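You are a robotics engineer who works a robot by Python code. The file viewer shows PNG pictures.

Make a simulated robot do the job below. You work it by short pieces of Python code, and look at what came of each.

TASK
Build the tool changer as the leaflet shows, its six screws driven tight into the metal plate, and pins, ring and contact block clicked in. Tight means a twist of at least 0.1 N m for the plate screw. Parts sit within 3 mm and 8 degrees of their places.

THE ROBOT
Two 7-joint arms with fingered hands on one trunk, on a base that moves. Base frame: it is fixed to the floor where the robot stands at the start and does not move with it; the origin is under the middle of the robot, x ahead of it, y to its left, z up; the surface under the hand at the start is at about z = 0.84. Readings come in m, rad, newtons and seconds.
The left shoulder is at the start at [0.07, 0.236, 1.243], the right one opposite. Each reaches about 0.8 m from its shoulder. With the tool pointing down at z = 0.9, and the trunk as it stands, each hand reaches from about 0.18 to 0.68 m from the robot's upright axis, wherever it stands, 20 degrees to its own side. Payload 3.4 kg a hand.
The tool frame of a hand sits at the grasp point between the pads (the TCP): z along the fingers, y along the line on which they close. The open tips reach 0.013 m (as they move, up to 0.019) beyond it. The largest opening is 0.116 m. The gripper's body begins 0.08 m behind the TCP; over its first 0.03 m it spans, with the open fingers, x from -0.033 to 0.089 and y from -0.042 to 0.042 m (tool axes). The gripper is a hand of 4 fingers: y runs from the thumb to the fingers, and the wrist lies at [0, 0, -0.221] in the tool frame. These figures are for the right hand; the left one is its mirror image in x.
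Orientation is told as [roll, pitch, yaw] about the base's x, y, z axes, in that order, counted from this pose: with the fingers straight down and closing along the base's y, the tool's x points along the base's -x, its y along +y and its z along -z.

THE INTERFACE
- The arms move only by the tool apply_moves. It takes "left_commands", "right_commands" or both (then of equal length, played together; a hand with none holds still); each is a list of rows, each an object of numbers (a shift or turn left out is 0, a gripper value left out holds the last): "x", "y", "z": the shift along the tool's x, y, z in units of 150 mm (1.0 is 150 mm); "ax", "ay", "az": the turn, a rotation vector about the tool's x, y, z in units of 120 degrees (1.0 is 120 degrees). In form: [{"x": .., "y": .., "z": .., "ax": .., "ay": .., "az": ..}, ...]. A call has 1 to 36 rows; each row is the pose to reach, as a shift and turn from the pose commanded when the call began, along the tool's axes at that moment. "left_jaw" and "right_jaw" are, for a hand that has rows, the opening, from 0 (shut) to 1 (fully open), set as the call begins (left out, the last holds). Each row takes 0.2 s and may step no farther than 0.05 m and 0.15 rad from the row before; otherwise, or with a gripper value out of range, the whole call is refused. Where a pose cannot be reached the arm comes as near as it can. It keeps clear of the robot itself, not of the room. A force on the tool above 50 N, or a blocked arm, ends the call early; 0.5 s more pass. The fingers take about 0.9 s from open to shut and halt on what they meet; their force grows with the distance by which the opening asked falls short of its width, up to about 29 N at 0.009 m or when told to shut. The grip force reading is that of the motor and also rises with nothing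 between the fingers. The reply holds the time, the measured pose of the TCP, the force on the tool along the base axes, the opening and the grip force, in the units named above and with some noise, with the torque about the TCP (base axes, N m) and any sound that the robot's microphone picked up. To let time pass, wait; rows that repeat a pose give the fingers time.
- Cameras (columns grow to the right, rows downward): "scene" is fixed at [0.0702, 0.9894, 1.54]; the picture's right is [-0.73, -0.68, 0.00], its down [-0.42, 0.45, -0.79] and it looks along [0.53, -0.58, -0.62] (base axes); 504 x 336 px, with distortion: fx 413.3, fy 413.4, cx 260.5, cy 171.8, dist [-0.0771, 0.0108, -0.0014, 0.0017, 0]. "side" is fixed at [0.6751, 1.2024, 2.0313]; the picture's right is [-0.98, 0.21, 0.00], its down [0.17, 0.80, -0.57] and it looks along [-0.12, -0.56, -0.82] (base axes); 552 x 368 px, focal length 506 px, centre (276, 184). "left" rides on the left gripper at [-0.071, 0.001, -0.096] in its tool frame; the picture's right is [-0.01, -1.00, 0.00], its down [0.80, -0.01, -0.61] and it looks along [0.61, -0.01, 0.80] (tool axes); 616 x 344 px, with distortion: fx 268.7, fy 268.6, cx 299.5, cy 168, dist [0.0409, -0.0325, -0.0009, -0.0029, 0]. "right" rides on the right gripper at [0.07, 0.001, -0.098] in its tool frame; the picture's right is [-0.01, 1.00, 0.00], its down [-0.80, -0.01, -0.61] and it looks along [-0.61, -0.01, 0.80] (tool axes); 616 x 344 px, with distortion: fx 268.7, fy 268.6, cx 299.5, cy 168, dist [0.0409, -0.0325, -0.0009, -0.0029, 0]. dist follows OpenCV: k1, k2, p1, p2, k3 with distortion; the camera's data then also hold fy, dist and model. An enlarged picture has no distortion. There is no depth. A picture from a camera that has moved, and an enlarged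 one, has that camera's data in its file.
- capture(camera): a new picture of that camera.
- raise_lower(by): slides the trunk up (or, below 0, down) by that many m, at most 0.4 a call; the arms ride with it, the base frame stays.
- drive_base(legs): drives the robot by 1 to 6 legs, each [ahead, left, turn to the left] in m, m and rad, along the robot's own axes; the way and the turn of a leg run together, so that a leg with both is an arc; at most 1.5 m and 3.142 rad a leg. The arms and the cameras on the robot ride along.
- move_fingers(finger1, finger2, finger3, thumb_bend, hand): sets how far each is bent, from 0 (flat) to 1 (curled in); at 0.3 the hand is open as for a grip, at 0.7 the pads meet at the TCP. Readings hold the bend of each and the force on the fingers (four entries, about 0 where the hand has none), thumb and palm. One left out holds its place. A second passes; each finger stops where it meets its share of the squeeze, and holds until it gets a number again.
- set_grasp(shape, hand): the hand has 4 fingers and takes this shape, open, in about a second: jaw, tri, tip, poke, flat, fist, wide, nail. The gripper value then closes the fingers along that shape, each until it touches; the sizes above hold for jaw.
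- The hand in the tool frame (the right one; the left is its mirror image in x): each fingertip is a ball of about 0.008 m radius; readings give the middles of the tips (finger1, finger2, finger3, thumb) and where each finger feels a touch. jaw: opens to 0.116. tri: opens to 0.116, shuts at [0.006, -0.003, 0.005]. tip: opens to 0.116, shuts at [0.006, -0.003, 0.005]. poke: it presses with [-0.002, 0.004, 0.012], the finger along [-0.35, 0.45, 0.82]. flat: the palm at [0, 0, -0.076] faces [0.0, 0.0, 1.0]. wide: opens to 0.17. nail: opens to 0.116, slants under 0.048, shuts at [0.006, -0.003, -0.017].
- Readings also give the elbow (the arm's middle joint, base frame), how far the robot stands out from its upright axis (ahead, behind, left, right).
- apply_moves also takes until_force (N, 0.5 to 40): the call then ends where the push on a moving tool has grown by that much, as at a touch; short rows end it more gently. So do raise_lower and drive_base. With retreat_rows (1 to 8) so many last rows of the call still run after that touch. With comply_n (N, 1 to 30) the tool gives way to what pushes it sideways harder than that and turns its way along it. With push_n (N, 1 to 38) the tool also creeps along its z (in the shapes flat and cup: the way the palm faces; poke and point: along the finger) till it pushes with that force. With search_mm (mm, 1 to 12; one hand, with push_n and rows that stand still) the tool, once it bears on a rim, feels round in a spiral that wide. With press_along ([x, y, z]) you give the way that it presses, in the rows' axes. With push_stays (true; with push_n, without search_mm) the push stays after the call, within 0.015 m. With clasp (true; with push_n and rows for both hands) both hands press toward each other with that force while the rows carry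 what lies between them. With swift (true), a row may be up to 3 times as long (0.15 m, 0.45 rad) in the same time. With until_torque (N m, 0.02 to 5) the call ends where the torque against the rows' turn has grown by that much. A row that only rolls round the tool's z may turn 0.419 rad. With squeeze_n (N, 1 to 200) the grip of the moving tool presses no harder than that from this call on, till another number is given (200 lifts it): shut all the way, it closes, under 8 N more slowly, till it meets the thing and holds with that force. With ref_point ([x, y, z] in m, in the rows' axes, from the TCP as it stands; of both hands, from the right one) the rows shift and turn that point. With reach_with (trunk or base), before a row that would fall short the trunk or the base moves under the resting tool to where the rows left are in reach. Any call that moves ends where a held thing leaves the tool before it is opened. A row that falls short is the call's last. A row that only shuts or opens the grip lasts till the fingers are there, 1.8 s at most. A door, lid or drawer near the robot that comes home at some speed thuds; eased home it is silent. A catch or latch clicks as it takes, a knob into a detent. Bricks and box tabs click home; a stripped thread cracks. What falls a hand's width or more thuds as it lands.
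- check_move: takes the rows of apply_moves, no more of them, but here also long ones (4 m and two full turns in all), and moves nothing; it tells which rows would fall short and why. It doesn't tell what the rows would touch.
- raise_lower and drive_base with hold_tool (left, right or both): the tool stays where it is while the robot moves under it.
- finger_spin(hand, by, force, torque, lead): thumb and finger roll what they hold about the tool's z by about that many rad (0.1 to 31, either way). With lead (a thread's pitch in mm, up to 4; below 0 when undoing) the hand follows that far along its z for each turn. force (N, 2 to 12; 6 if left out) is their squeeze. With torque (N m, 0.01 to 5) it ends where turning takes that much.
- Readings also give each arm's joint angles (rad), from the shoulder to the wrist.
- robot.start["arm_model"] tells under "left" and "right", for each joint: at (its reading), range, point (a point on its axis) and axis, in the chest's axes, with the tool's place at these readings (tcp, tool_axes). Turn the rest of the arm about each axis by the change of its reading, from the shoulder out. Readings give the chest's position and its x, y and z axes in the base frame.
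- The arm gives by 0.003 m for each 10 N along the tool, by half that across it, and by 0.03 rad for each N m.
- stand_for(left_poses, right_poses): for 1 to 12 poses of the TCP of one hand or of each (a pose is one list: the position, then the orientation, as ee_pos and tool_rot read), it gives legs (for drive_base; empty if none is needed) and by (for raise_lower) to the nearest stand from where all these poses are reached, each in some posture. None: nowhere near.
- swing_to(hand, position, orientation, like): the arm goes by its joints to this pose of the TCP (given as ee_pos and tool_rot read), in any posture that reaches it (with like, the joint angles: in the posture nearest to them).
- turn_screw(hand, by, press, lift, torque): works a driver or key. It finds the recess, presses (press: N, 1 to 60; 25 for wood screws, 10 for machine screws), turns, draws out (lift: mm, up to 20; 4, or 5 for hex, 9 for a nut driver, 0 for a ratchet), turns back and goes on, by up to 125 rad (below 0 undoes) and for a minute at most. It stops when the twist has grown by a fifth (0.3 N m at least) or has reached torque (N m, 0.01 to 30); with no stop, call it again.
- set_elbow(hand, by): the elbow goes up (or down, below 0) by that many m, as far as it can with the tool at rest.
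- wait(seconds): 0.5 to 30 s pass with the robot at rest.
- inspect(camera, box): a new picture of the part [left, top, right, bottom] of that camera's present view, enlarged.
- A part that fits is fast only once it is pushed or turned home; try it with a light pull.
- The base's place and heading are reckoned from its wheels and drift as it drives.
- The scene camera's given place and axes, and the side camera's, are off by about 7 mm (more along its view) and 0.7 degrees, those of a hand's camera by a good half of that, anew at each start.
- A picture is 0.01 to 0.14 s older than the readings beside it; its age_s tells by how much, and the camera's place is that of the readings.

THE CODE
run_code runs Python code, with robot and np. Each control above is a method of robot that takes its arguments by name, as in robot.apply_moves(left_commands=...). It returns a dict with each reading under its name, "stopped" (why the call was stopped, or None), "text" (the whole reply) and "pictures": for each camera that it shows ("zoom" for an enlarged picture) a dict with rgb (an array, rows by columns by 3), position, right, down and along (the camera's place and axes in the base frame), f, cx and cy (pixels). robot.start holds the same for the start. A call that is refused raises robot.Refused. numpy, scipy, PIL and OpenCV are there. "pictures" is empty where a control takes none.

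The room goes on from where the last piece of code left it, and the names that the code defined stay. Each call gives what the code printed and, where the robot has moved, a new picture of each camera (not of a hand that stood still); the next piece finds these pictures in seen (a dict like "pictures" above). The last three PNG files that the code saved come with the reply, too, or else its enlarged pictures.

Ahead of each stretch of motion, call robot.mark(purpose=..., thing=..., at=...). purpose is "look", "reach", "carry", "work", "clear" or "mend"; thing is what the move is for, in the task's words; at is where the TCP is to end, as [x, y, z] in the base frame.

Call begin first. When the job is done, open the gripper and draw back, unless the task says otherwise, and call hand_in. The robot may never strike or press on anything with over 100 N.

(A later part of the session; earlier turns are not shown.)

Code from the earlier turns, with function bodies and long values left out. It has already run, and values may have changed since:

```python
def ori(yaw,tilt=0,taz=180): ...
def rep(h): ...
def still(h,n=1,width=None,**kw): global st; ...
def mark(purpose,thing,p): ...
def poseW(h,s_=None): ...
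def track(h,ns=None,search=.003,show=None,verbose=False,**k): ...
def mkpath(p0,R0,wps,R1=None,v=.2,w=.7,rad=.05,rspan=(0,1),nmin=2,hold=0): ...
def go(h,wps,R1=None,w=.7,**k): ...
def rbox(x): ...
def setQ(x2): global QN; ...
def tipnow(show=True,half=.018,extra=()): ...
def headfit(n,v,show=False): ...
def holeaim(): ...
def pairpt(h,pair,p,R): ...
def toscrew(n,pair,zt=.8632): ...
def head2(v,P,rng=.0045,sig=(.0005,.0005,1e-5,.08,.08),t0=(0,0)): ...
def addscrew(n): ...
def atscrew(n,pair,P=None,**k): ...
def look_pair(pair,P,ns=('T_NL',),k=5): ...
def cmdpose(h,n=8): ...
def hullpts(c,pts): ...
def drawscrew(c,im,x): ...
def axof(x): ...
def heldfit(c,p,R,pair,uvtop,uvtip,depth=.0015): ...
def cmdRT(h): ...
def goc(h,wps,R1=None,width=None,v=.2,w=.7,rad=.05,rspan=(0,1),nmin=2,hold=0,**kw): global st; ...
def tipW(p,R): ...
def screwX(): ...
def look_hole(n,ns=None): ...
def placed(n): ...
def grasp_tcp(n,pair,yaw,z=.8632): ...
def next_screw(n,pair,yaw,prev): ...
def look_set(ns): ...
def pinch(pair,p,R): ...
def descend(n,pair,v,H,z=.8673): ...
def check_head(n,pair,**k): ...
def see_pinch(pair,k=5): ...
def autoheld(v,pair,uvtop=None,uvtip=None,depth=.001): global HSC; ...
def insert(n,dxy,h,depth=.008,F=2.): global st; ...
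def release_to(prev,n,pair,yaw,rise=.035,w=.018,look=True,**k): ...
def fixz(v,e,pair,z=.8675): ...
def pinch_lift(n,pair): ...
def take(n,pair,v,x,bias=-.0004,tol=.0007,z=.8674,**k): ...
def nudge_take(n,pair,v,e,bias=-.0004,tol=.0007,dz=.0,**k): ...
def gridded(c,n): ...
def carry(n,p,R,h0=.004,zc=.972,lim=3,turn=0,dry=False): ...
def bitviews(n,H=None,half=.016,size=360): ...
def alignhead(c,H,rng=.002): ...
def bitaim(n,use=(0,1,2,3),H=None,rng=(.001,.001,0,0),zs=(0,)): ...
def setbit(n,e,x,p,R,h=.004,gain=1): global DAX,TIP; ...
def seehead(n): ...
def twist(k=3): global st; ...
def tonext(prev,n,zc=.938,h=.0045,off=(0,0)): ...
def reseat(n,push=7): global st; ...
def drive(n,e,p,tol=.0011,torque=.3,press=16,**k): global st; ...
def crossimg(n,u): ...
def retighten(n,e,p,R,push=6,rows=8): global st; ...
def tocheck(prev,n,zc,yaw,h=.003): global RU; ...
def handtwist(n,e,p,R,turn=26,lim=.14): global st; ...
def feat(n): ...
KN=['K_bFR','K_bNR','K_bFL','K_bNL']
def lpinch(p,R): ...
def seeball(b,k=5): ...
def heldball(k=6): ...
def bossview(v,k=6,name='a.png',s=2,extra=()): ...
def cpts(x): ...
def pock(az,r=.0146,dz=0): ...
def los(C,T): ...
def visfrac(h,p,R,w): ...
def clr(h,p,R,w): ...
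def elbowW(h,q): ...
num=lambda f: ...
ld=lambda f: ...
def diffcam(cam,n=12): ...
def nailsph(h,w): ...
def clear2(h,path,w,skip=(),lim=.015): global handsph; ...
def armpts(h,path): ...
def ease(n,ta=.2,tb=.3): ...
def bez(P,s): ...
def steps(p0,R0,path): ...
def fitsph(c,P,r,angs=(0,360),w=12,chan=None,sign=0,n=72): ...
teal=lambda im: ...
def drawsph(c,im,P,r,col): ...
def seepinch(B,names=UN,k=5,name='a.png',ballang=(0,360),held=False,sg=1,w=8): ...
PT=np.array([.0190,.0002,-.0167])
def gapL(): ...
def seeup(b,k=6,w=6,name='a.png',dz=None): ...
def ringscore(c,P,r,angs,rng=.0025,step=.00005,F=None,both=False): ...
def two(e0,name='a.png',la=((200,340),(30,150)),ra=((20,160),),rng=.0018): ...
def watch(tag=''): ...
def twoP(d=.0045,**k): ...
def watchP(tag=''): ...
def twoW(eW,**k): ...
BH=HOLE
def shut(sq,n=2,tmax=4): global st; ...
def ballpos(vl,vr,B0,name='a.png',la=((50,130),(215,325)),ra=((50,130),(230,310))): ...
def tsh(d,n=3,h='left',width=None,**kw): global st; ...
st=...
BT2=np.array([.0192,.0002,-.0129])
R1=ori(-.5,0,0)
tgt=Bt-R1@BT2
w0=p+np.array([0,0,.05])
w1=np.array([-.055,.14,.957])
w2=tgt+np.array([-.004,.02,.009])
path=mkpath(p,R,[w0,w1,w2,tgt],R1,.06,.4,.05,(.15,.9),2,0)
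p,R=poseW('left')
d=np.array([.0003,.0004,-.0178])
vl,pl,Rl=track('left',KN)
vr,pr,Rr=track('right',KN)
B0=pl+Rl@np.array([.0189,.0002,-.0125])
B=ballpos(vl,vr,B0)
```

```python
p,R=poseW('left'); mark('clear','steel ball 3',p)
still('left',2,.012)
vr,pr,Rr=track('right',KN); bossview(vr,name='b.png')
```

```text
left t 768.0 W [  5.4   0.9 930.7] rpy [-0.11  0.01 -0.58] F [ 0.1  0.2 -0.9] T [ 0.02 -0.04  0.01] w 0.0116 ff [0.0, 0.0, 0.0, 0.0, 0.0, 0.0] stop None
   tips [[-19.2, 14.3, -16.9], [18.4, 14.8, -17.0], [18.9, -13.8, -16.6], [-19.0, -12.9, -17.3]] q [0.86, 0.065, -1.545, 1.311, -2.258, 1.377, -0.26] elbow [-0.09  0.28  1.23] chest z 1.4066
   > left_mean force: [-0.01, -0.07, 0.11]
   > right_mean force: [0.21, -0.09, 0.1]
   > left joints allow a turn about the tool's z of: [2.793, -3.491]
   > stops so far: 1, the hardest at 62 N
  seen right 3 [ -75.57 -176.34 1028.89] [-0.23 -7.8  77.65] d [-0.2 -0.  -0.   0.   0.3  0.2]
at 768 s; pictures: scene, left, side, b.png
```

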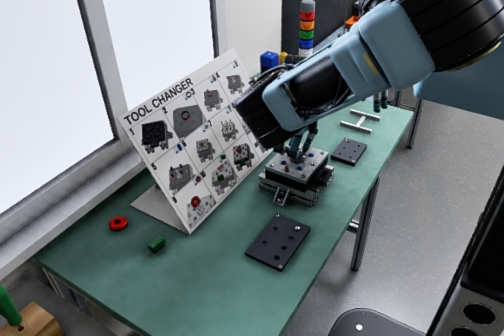

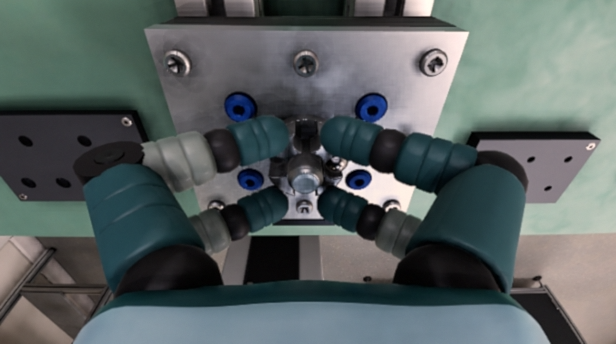

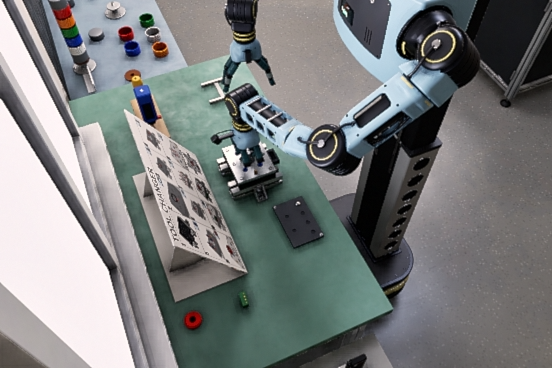

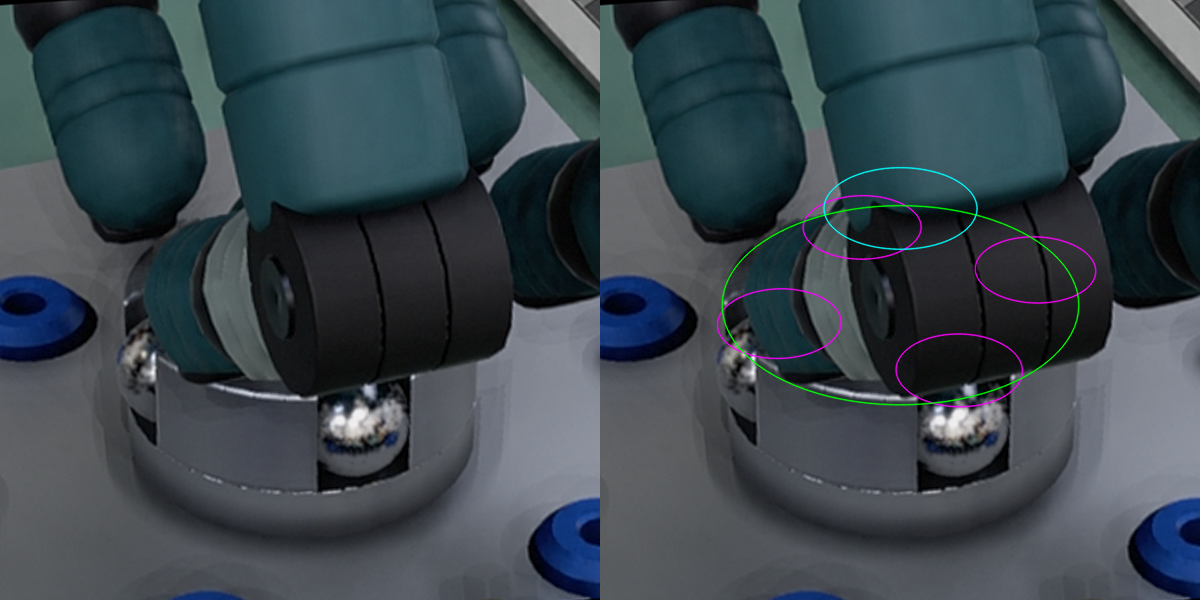

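```python
p,R=poseW('left'); R1=ori(89.5,0,0)
tgt=BH[1]-R1@PT+np.array([-.0006,-.0003,0]); tgt[2]=.8438
wps=[p+np.array([0,0,.035]),np.array([-.06,.13,.965]),tgt+np.array([0,0,.04]),tgt]
path=mkpath(p,R,wps,R1,.16,.7,.03,(.12,.8),2,0); print(len(path)); c=clear2('left',path,.0135)
mark('reach','steel ball 4',tgt)
go('left',wps,R1,width=.0135,v=.16,rad=.03,rspan=(.12,.8))
e,R=two([0,0,.0098])
```

```text
17
  clearance {'table': (12.0, 1.0, -17), 'rod': (6.9, 0.0, -17), 'utray': (4.3, 1.0, -17), 'balls': (0.7, 1.0, -17), 'boss': (13.3, 0.0, -17)}
left t 772.1 W [-80.3 173.5 844.3] rpy [-0.12 -0.15 89.66] F [ 0.3  0.4 -1. ] T [-0.01 -0.03 -0.02] w 0.0127 ff [0.0, 0.0, 0.0, 0.0, 0.0, 0.1] stop None
   tips [[-19.0, 15.3, -17.3], [18.4, 14.8, -17.0], [18.9, -13.8, -16.6], [-18.9, -15.6, -17.1]] q [0.394, 0.604, -1.356, 1.709, -2.604, 1.246, 1.187] elbow [-0.2   0.43  1.19] chest z 1.4076
   > left joints allow a turn about the tool's z of: [4.887, -2.094]
   > stops so far: 1, the hardest at 62 N
  ball in pinch (tool) [ 2.29 -0.16 10.08] gap 29.07 up l -3.82 r -8.26
at 772 s; pictures: scene, left, side, a.png
```

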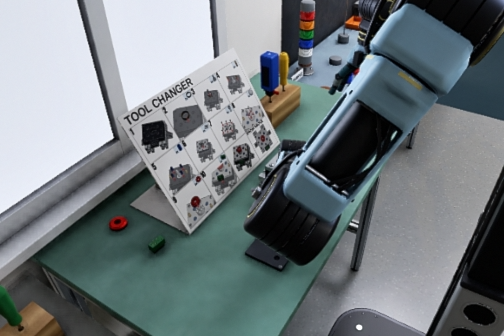

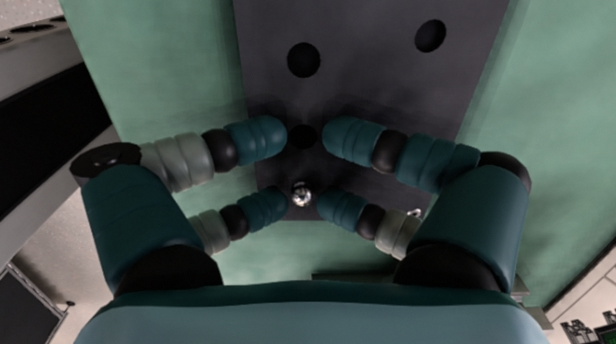

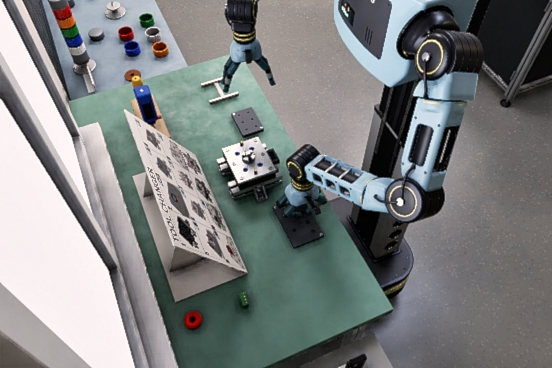

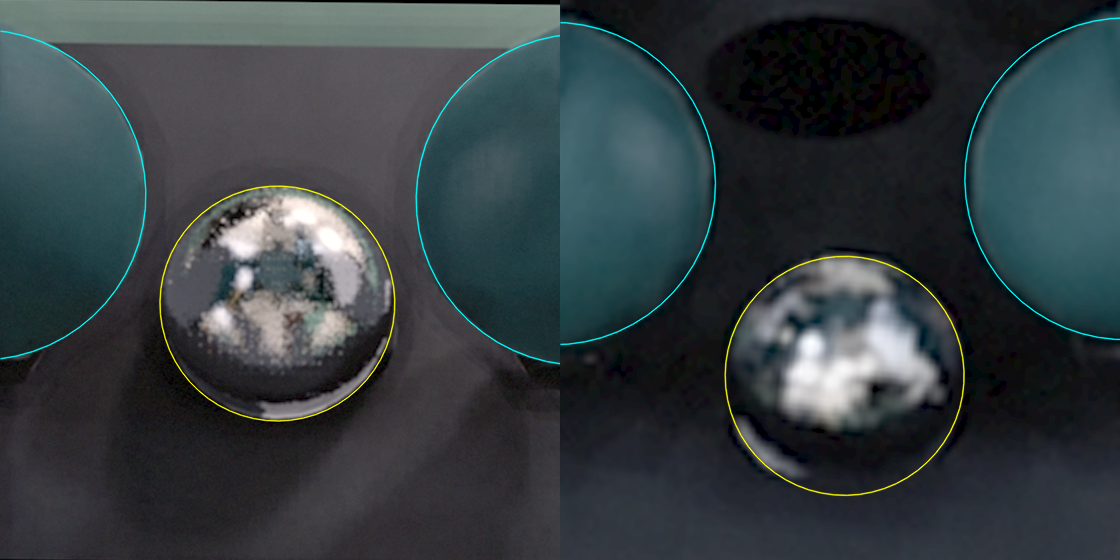

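```python
tsh([.0022,-.0001,.0027],3)
e,R=two([0,0,.0073])
```

```text
left t 773.2 W [-82.2 170.2 841. ] rpy [-0.07 -0.22 89.74] F [-0.2 -0.5  1. ] T [ 0.02 -0.02  0.  ] w 0.0128 ff [0.1, 0.1, 0.4, 0.1, 0.0, 0.0] stop None
   tips [[-19.0, 15.3, -17.3], [18.4, 14.8, -17.0], [18.9, -13.8, -16.6], [-18.9, -15.6, -17.1]] q [0.393, 0.588, -1.358, 1.693, -2.611, 1.244, 1.19] elbow [-0.2   0.42  1.18] chest z 1.4076
   > left joints allow a turn about the tool's z of: [4.887, -2.094]
   > stops so far: 1, the hardest at 62 N
  ball in pinch (tool) [-1.64 -0.96  7.45] gap 29.03 up l -4.54 r -4.47
at 773 s; pictures: scene, left, side, a.png
```

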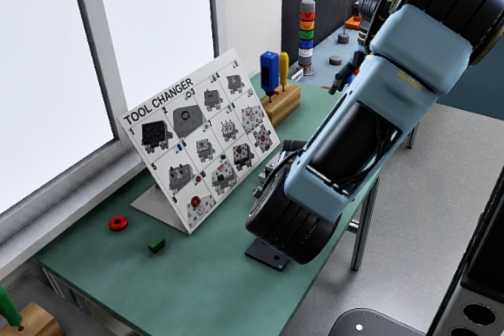

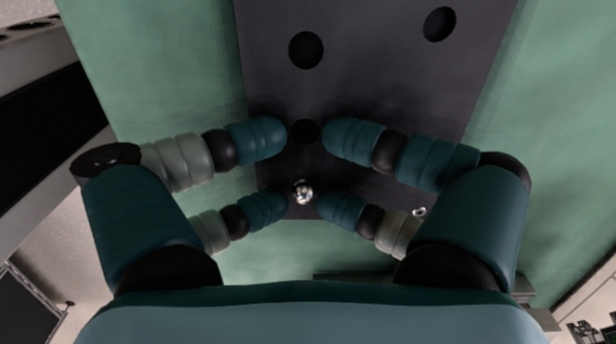

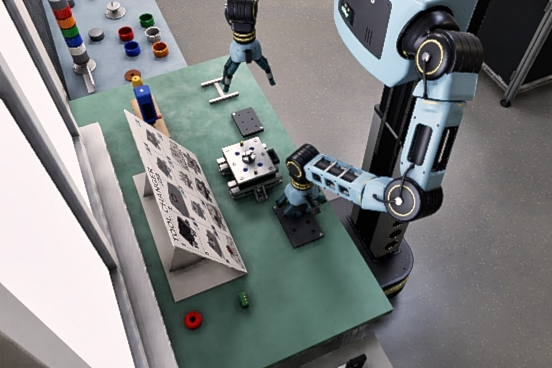

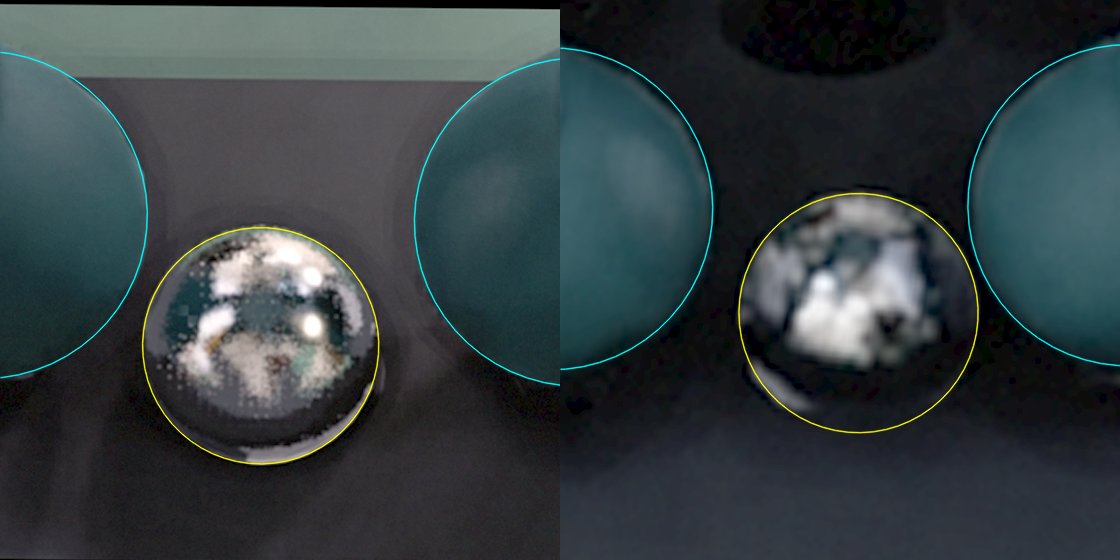

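```python
tsh([-.0012,-.0004,-.0001],2)
e,R=two([0,-.0004,.0073])
```

```text
left t 774.0 W [-83.8 170.5 841.4] rpy [-0.1  -0.28 89.55] F [-0.3  0.1  0.8] T [-0.   -0.02 -0.02] w 0.0127 ff [0.1, 0.0, 0.0, 0.1, 0.1, 0.0] stop None
   tips [[-19.0, 15.3, -17.3], [18.4, 14.8, -17.0], [19.1, -14.7, -17.2], [-18.9, -15.6, -17.1]] q [0.391, 0.593, -1.358, 1.702, -2.611, 1.246, 1.192] elbow [-0.2   0.42  1.19] chest z 1.4076
   > left joints allow a turn about the tool's z of: [4.887, -2.094]
   > stops so far: 1, the hardest at 62 N
  ball in pinch (tool) [-0.56 -1.33  8.42] gap 29.82 up l -4.42 r -5.65
at 774 s; pictures: scene, side, a.png
```

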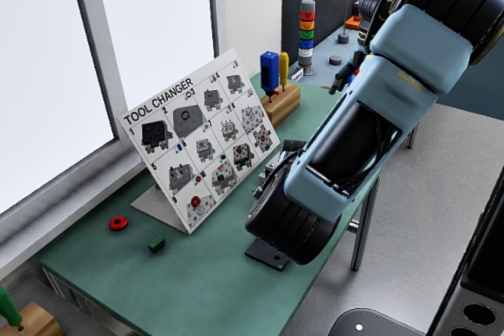

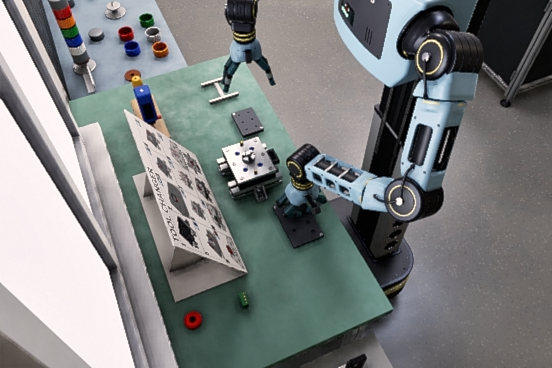

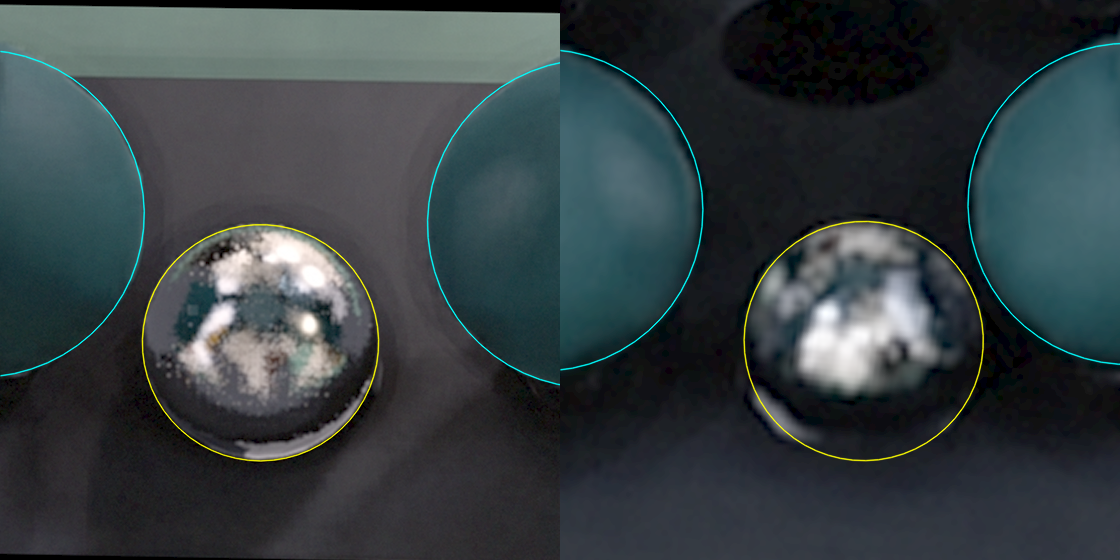

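```python
tsh([0,-.0006,.0008],2)
e,R=two([0,-.0006,.0074],name='b.png')
if -.0008<e[0]<.0005 and e[2]<.008:
    shut(15); print(gapL()); HP=[]; watch('shut'); e,R=two([0,0,.008],name='c.png')
```

```text
left t 774.7 W [-81.4 169.1 841.5] rpy [-0.09 -0.21 89.56] F [ 0.8 -0.3  0.1] T [-0.01 -0.01 -0.02] w 0.0127 ff [0.0, 0.0, 0.0, 0.0, 0.1, 0.0] stop None
   tips [[-19.0, 15.3, -17.3], [18.4, 14.8, -17.0], [19.1, -14.7, -17.2], [-18.9, -15.6, -17.1]] q [0.393, 0.59, -1.358, 1.696, -2.609, 1.244, 1.189] elbow [-0.2   0.42  1.18] chest z 1.4076
   > left joints allow a turn about the tool's z of: [4.887, -2.094]
   > stops so far: 1, the hardest at 62 N
  ball in pinch (tool) [-0.74 -0.55  8.14] gap 29.77 up l -4.40 r -5.37
at 775 s; pictures: scene, side, b.png
```

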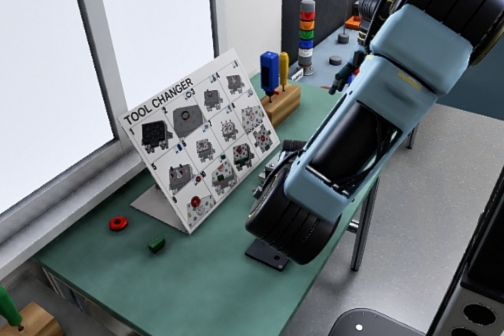

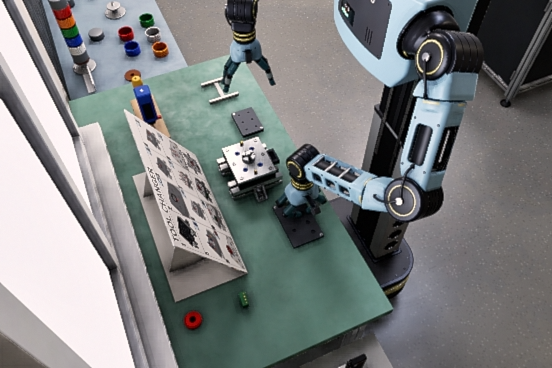

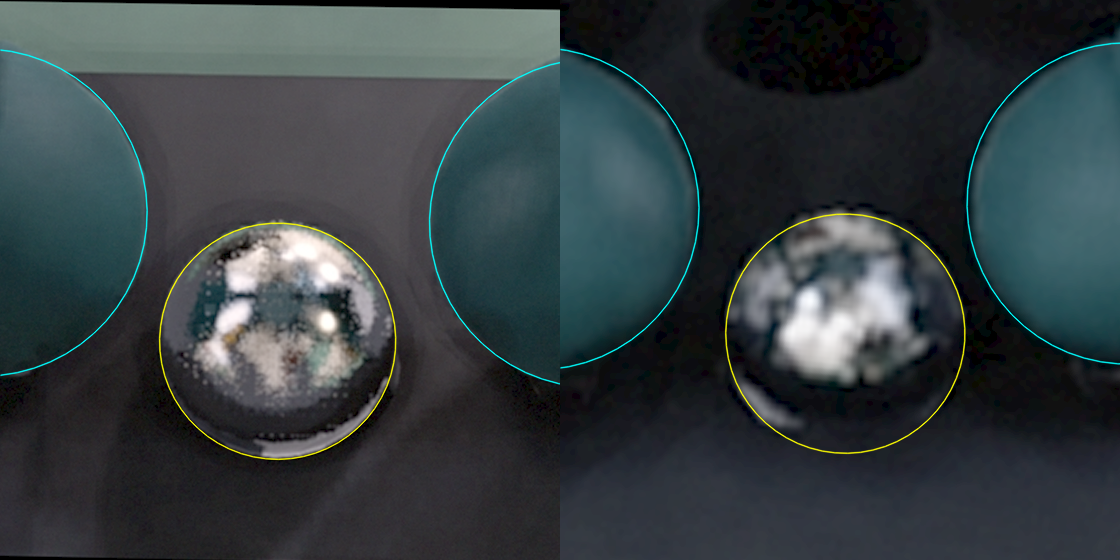

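```python
tsh([-.0005,0,.0007],2)
e,R=two([0,-.0006,.0074],name='b.png')
if -.0008<e[0]<.0006 and e[2]<.0081:
    shut(15); print(gapL()); HP=[]; watch('shut'); e,R=two([0,0,.008],name='c.png')
```

```text
left t 775.2 W [-81.7 168.5 841.2] rpy [-0.07 -0.16 89.71] F [-0.2  0.   3.1] T [-0.04  0.02  0.03] w 0.0128 ff [0.4, 0.6, 1.1, 0.0, 1.0, 0.0] stop None
   tips [[-19.0, 15.3, -17.3], [18.4, 14.8, -17.0], [19.1, -14.7, -17.2], [-18.9, -15.6, -17.1]] q [0.393, 0.59, -1.358, 1.691, -2.609, 1.241, 1.187] elbow [-0.2   0.42  1.19] chest z 1.4077
   > left_touch: [[-0.0164, 0.0116, -0.0078], [0.0205, 0.0116, -0.0073], [0.0199, -0.0124, -0.0078], [-0.016, -0.0123, -0.0084]]
   > left joints allow a turn about the tool's z of: [4.887, -2.094]
   > stops so far: 1, the hardest at 62 N
  ball in pinch (tool) [-0.76 -0.05  7.29] gap 29.56 up l -4.02 r -4.78
left t 776.2 W [-81.5 171.2 840.3] rpy [-0.08 -0.11 89.63] F [-0.3 -0.6  1.7] T [-0.   -0.01  0.04] w 0.0 ff [0.0, 3.4, 3.2, 0.0, 0.0, 0.1] stop None
   tips [[-18.3, 6.6, -18.1], [18.0, 10.2, -18.3], [19.2, -9.8, -18.1], [-19.1, -5.4, -17.9]] q [0.393, 0.588, -1.358, 1.688, -2.608, 1.239, 1.185] elbow [-0.2   0.42  1.18] chest z 1.4076
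   > left_mean force: [0.1, 0.17, 3.04]
   > left_touch: [-, [0.0189, 0.0047, -0.0139], [0.0174, -0.0051, -0.0147], -]
   > right_mean force: [-0.3, 0.02, -0.02]
   > left joints allow a turn about the tool's z of: [4.887, -2.094]
   > stops so far: 1, the hardest at 62 N
left t 780.4 W [-80.8 170.  842.1] rpy [-0.02 -0.1  89.58] F [-0.8  0.2  3.6] T [-0.04 -0.01 -0.01] w 0.0 ff [0.1, 5.5, 5.0, 0.0, 0.0, 0.1] stop None
   tips [[-19.3, 6.7, -18.0], [18.9, 8.9, -18.2], [18.9, -8.7, -18.5], [-19.1, -5.4, -17.9]] q [0.394, 0.59, -1.356, 1.689, -2.606, 1.239, 1.183] elbow [-0.2   0.42  1.19] chest z 1.4076
   > left_mean force: [-0.32, -0.46, 2.99]
   > left_touch: [-, [0.0185, 0.0048, -0.0139], [0.0184, -0.0055, -0.0136], -]
   > right_mean force: [-0.22, 0.22, -0.24]
   > stops so far: 1, the hardest at 62 N
  motor 5.4
17.599999999999998
  ball in pinch (tool) [-0.99 -0.91  7.46] gap 18.90 up l -4.26 r -4.77
at 780 s; pictures: scene, left, side, b.png, a.png, c.png
```

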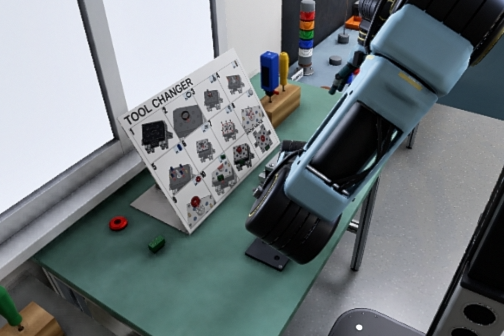

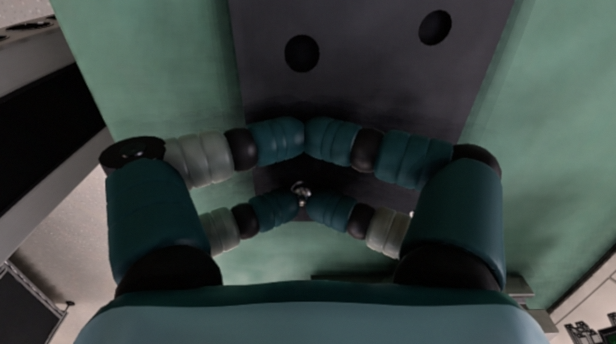

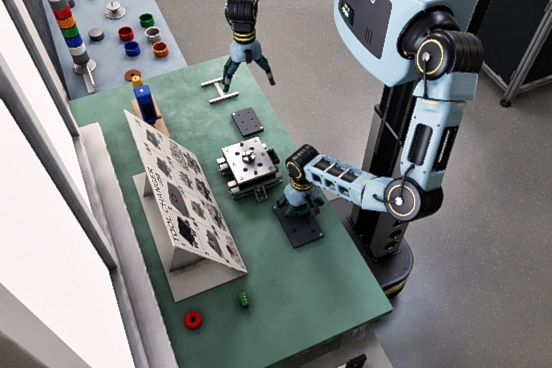

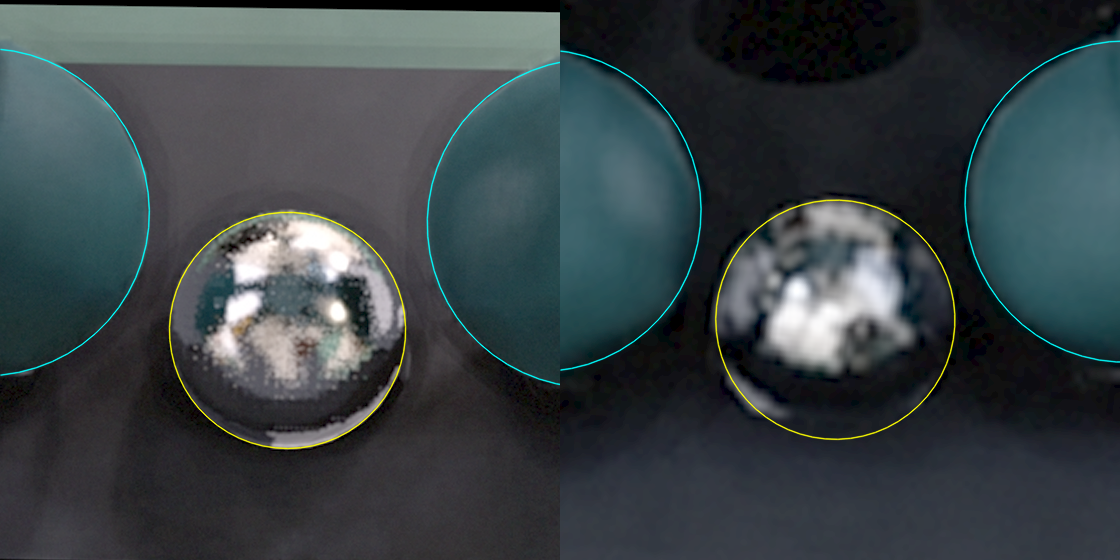

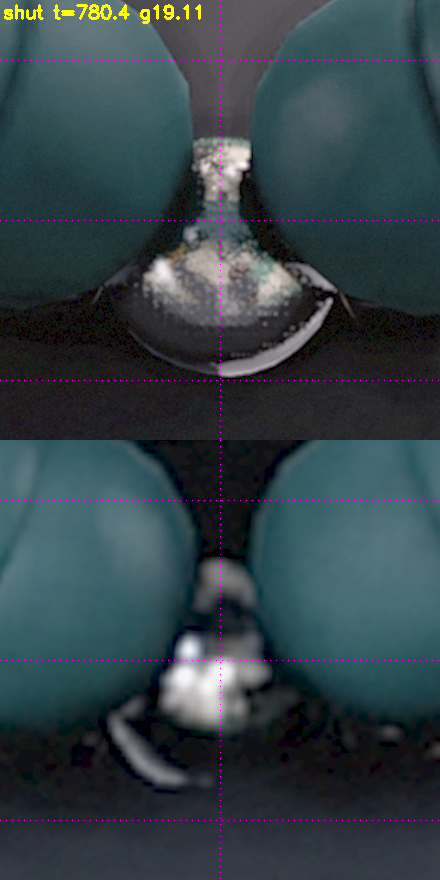

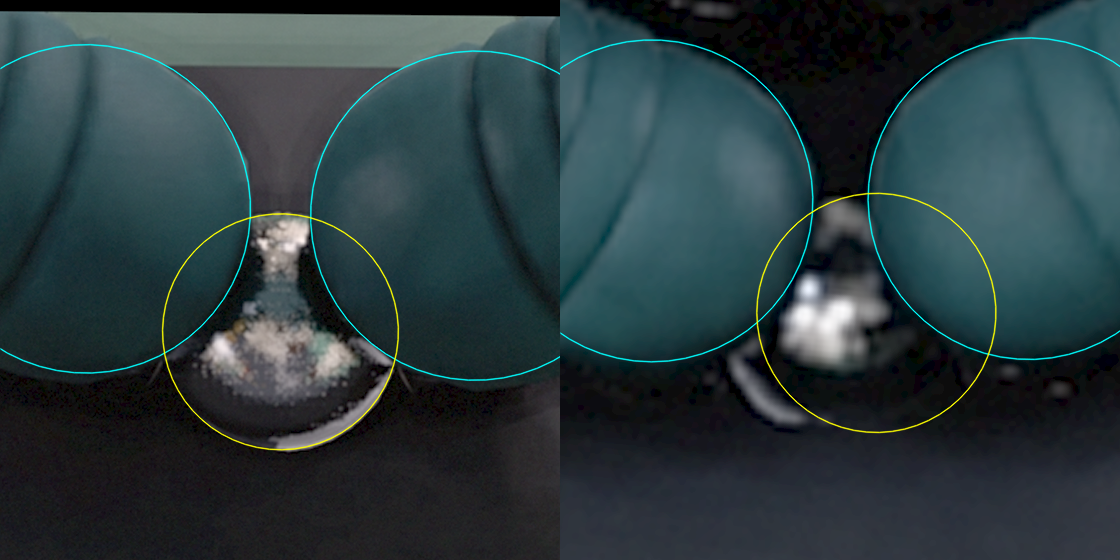

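```python
p,R=poseW('left'); mark('carry','steel ball 4',p+np.array([0,.016,.004]))
tsh([0,0,-.003],3)
print(gapL(),st['left_finger_force']); watch('lift3')
```

```text
left t 781.5 W [-81.5 170.4 842.7] rpy [-0.02 -0.27 89.62] F [-0.5 -0.1  0.1] T [-0.    0.    0.03] w 0.0 ff [0.0, 5.8, 5.6, 0.0, 0.0, 0.0] stop None
   tips [[-19.3, 6.7, -18.0], [18.9, 8.9, -18.2], [19.9, -8.3, -16.8], [-19.1, -5.4, -17.9]] q [0.394, 0.592, -1.356, 1.698, -2.606, 1.246, 1.187] elbow [-0.2   0.43  1.18] chest z 1.4076
   > left_touch: [-, [0.0174, 0.0053, -0.0084], [0.0171, -0.0054, -0.0091], -]
   > left joints allow a turn about the tool's z of: [4.887, -2.094]
   > stops so far: 1, the hardest at 62 N
17.2 9.3
at 781 s; pictures: scene, side, a.png
```

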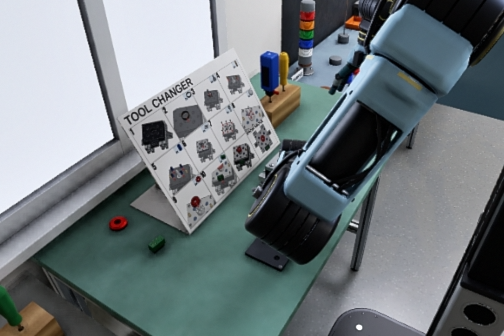

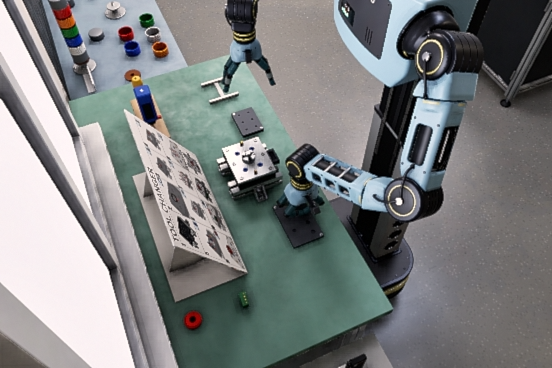

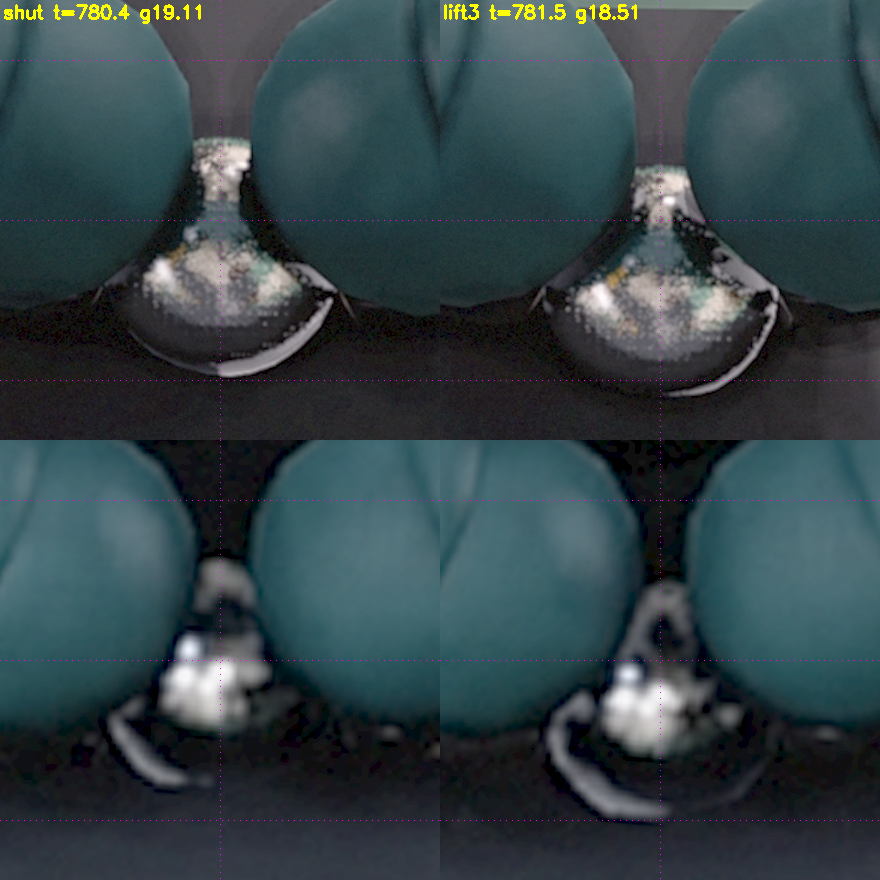

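```python
p,R=poseW('left'); mark('mend','steel ball 4',p+np.array([0,0,-.002]))
st=robot.apply_moves(left_commands=[dict(x=a/150,z=b/150) for a,b in ((-.2,.8),(-.4,1.6),(-.5,2.3),(-.5,2.3),(-.5,2.3))]); rep('left')
print(gapL(),st['left_finger_force']); watch('press'); e,R=two([-.001,0,.008],name='c.png')
```

```text
left t 782.6 W [-81.5 170.4 842.7] rpy [-0.05 -0.18 89.6 ] F [-0.6 -1.8  3.1] T [-0.05  0.01 -0.01] w 0.0 ff [0.0, 13.2, 13.1, 0.0, 0.1, 0.0] stop None
   tips [[-19.8, 4.8, -19.4], [18.6, 9.3, -17.3], [19.9, -8.3, -16.8], [-19.1, -6.0, -19.5]] q [0.394, 0.593, -1.354, 1.7, -2.606, 1.244, 1.185] elbow [-0.2   0.43  1.18] chest z 1.4073
   > left_mean force: [0.06, -2.38, 3.63]
   > left_touch: [-, [0.0171, 0.0057, -0.0091], [0.0174, -0.0057, -0.0087], -]
   > right_mean force: [0.08, -0.04, 0.26]
   > left joints allow a turn about the tool's z of: [4.887, -2.094]
   > stops so far: 1, the hardest at 62 N
17.599999999999998 15.0
  ball in pinch (tool) [ 0.76 -0.81  7.86] gap 18.21 up l -3.52 r -5.89
at 783 s; pictures: scene, side, a.png, c.png
```

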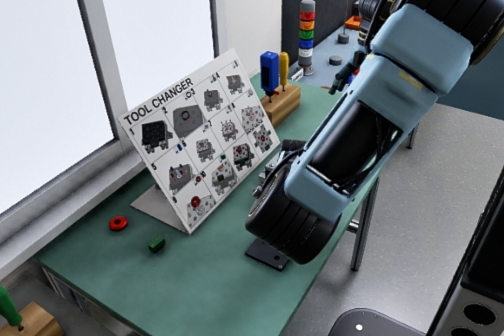

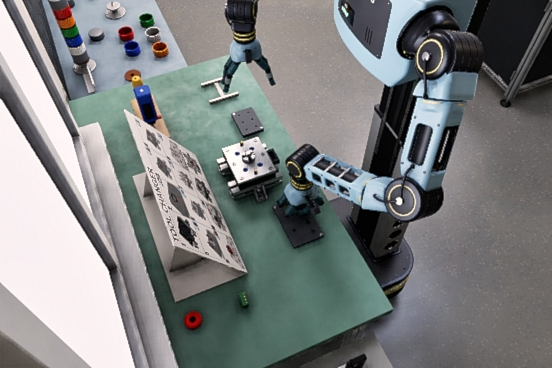

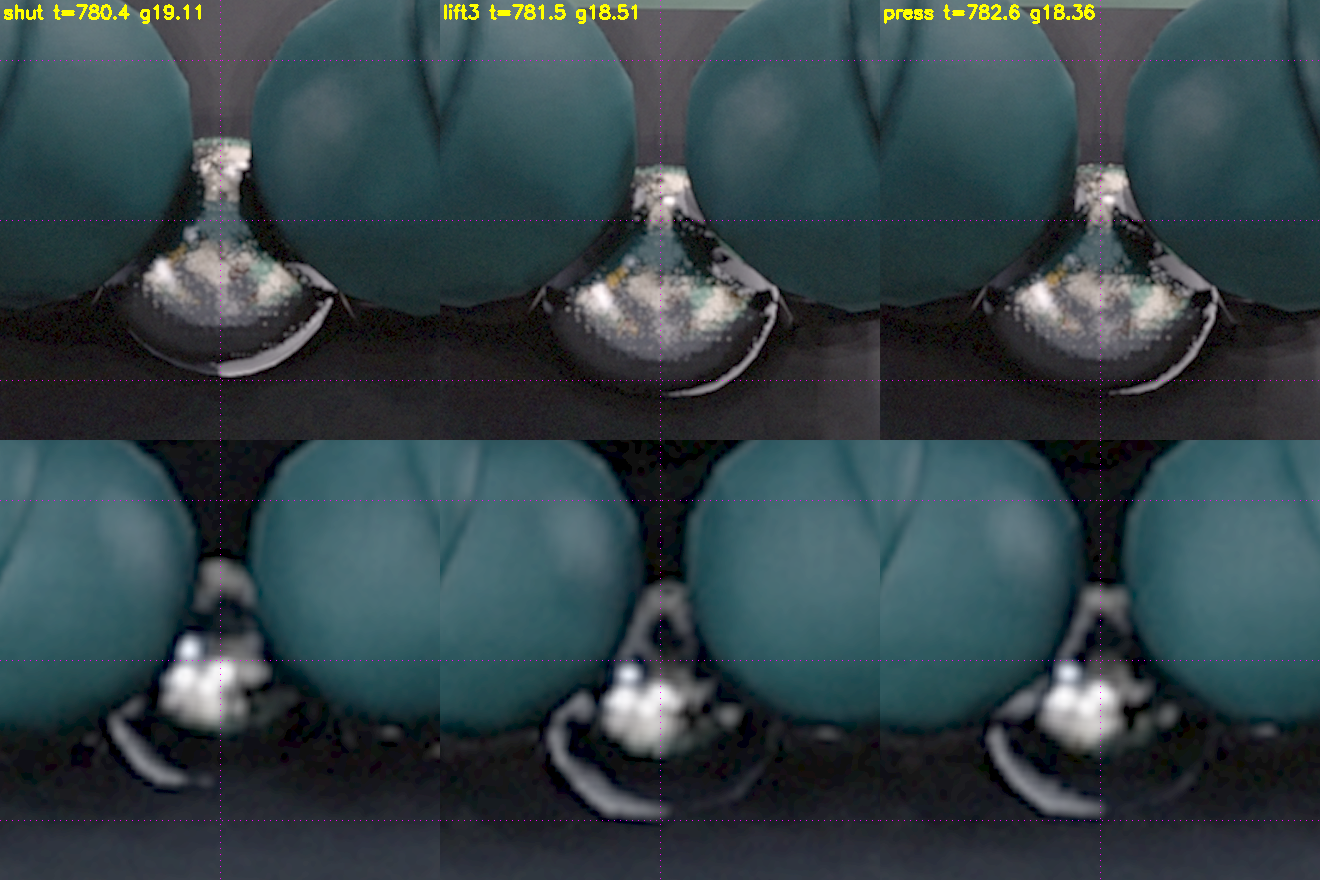

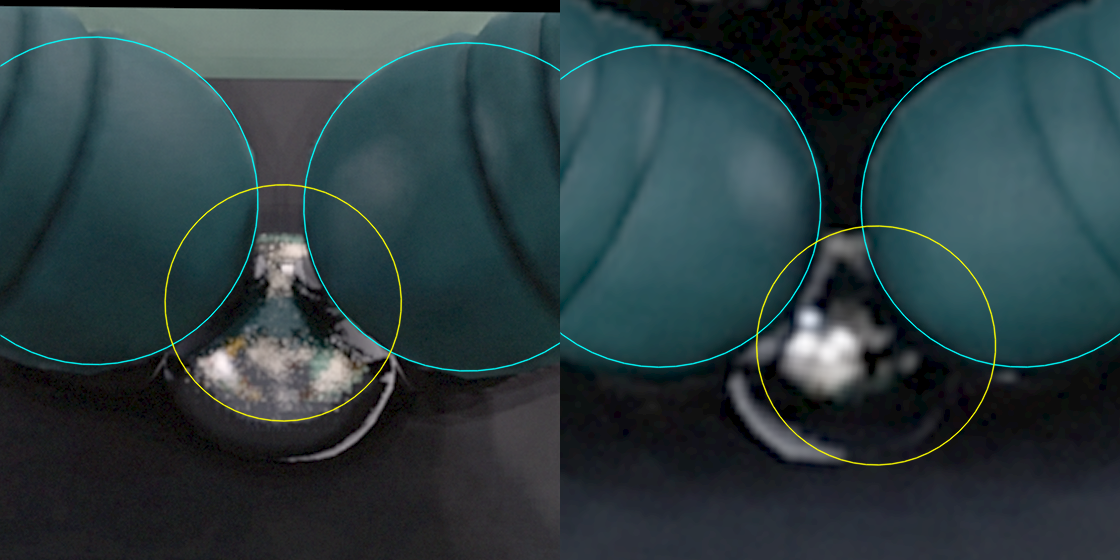

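```python
tsh([0,0,-.0006],2,width=.0135)
e,R=two([0,0,.0075])
```

```text
left t 783.8 W [-81.6 170.9 840.2] rpy [-0.02 -0.14 89.61] F [-0.5 -0.2 -1. ] T [ 0.02 -0.02  0.01] w 0.0141 ff [0.1, 0.1, 0.0, 0.0, 0.0, 0.0] stop None
   tips [[-18.8, 13.4, -18.6], [19.5, 14.6, -16.4], [19.4, -14.9, -17.5], [-19.6, -14.8, -17.9]] q [0.394, 0.593, -1.356, 1.693, -2.606, 1.243, 1.185] elbow [-0.2   0.43  1.18] chest z 1.4073
   > left joints allow a turn about the tool's z of: [4.887, -2.094]
   > stops so far: 1, the hardest at 62 N
  ball in pinch (tool) [-0.2   0.6   7.92] gap 29.99 up l -4.05 r -5.49
at 784 s; pictures: scene, left, side, a.png
```

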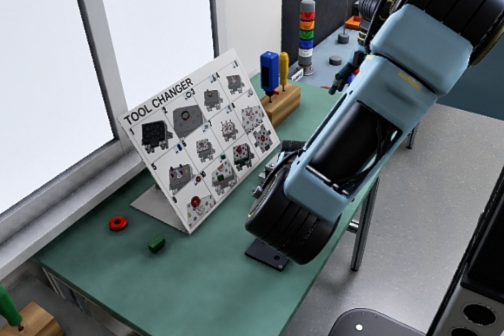

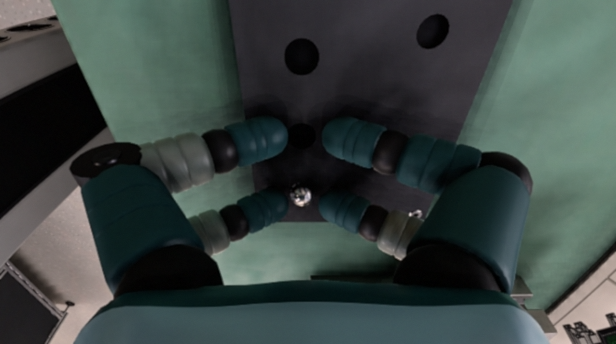

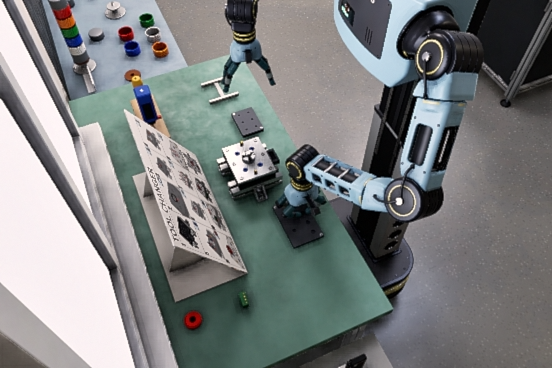

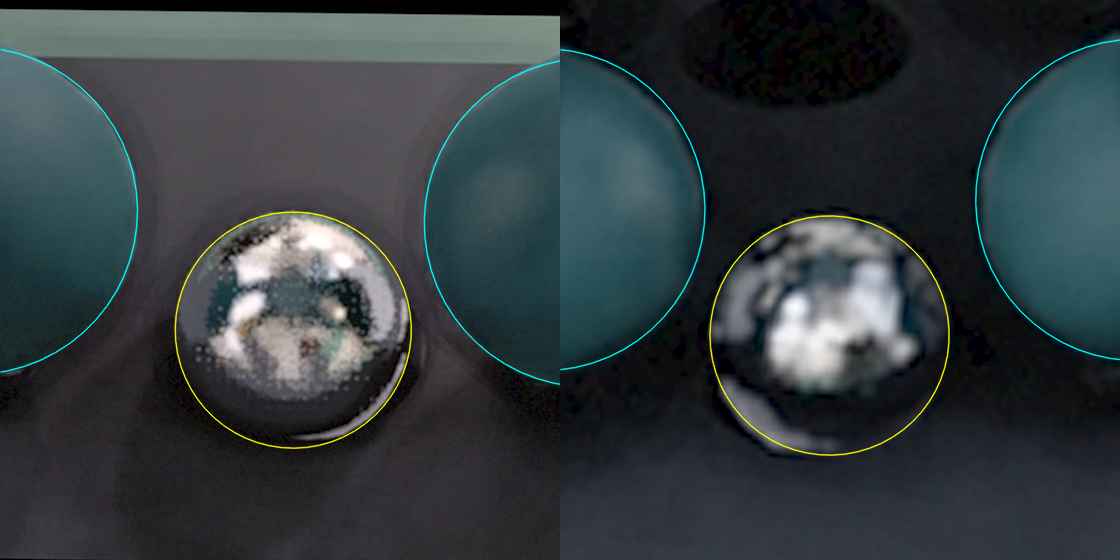

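```python
p,R=poseW('left'); mark('reach','steel ball 4',p)
st=robot.apply_moves(left_commands=[dict(x=-.2/150,z=.3/150)]*2,left_jaw=0,squeeze_n=15); rep('left')
for i in range(4):
    if st['left_finger_force']>12: break
    st=robot.wait(seconds=.5)
rep('left'); print(gapL(),st['left_finger_force']); HP=[]; watch('shut'); e,R=two([0,0,.008],name='c.png')
```

```text
left t 785.1 W [-81.9 170.5 839.8] rpy [-0.05 -0.07 89.59] F [-0.2 -0.3  2.7] T [-0.02 -0.03 -0.01] w 0.0004 ff [0.0, 5.5, 4.6, 0.1, 0.1, 0.0] stop None
   tips [[-18.9, 6.4, -16.9], [18.8, 8.9, -17.9], [18.9, -8.5, -17.9], [-18.7, -6.5, -18.0]] q [0.393, 0.592, -1.356, 1.691, -2.606, 1.239, 1.183] elbow [-0.2   0.43  1.18] chest z 1.4073
   > left_touch: [-, [0.0172, 0.0047, -0.0118], [0.0179, -0.0045, -0.0115], -]
   > left joints allow a turn about the tool's z of: [4.887, -2.094]
   > stops so far: 1, the hardest at 62 N
left t 786.6 W [-81.9 170.6 840. ] rpy [-0.05 -0.03 89.58] F [-0.9 -0.7  3. ] T [-0.05 -0.03 -0.  ] w 0.0 ff [0.1, 13.3, 12.6, 0.0, 0.0, 0.0] stop None
   tips [[-19.0, 4.7, -18.7], [18.8, 8.9, -17.9], [18.9, -8.5, -17.9], [-18.8, -5.0, -18.4]] q [0.393, 0.593, -1.356, 1.693, -2.606, 1.239, 1.183] elbow [-0.2   0.43  1.18] chest z 1.4073
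   > left_mean force: [-0.62, -0.48, 3.43]
   > left_touch: [-, [0.0179, 0.0057, -0.0107], [0.0179, -0.0057, -0.0114], -]
   > right_mean force: [0.15, -0.11, -0.27]
   > stops so far: 1, the hardest at 62 N
17.4 14.9
  ball in pinch (tool) [-0.33 -0.85  8.11] gap 18.51 up l -4.23 r -5.52
at 787 s; pictures: scene, left, side, a.png, c.png
```

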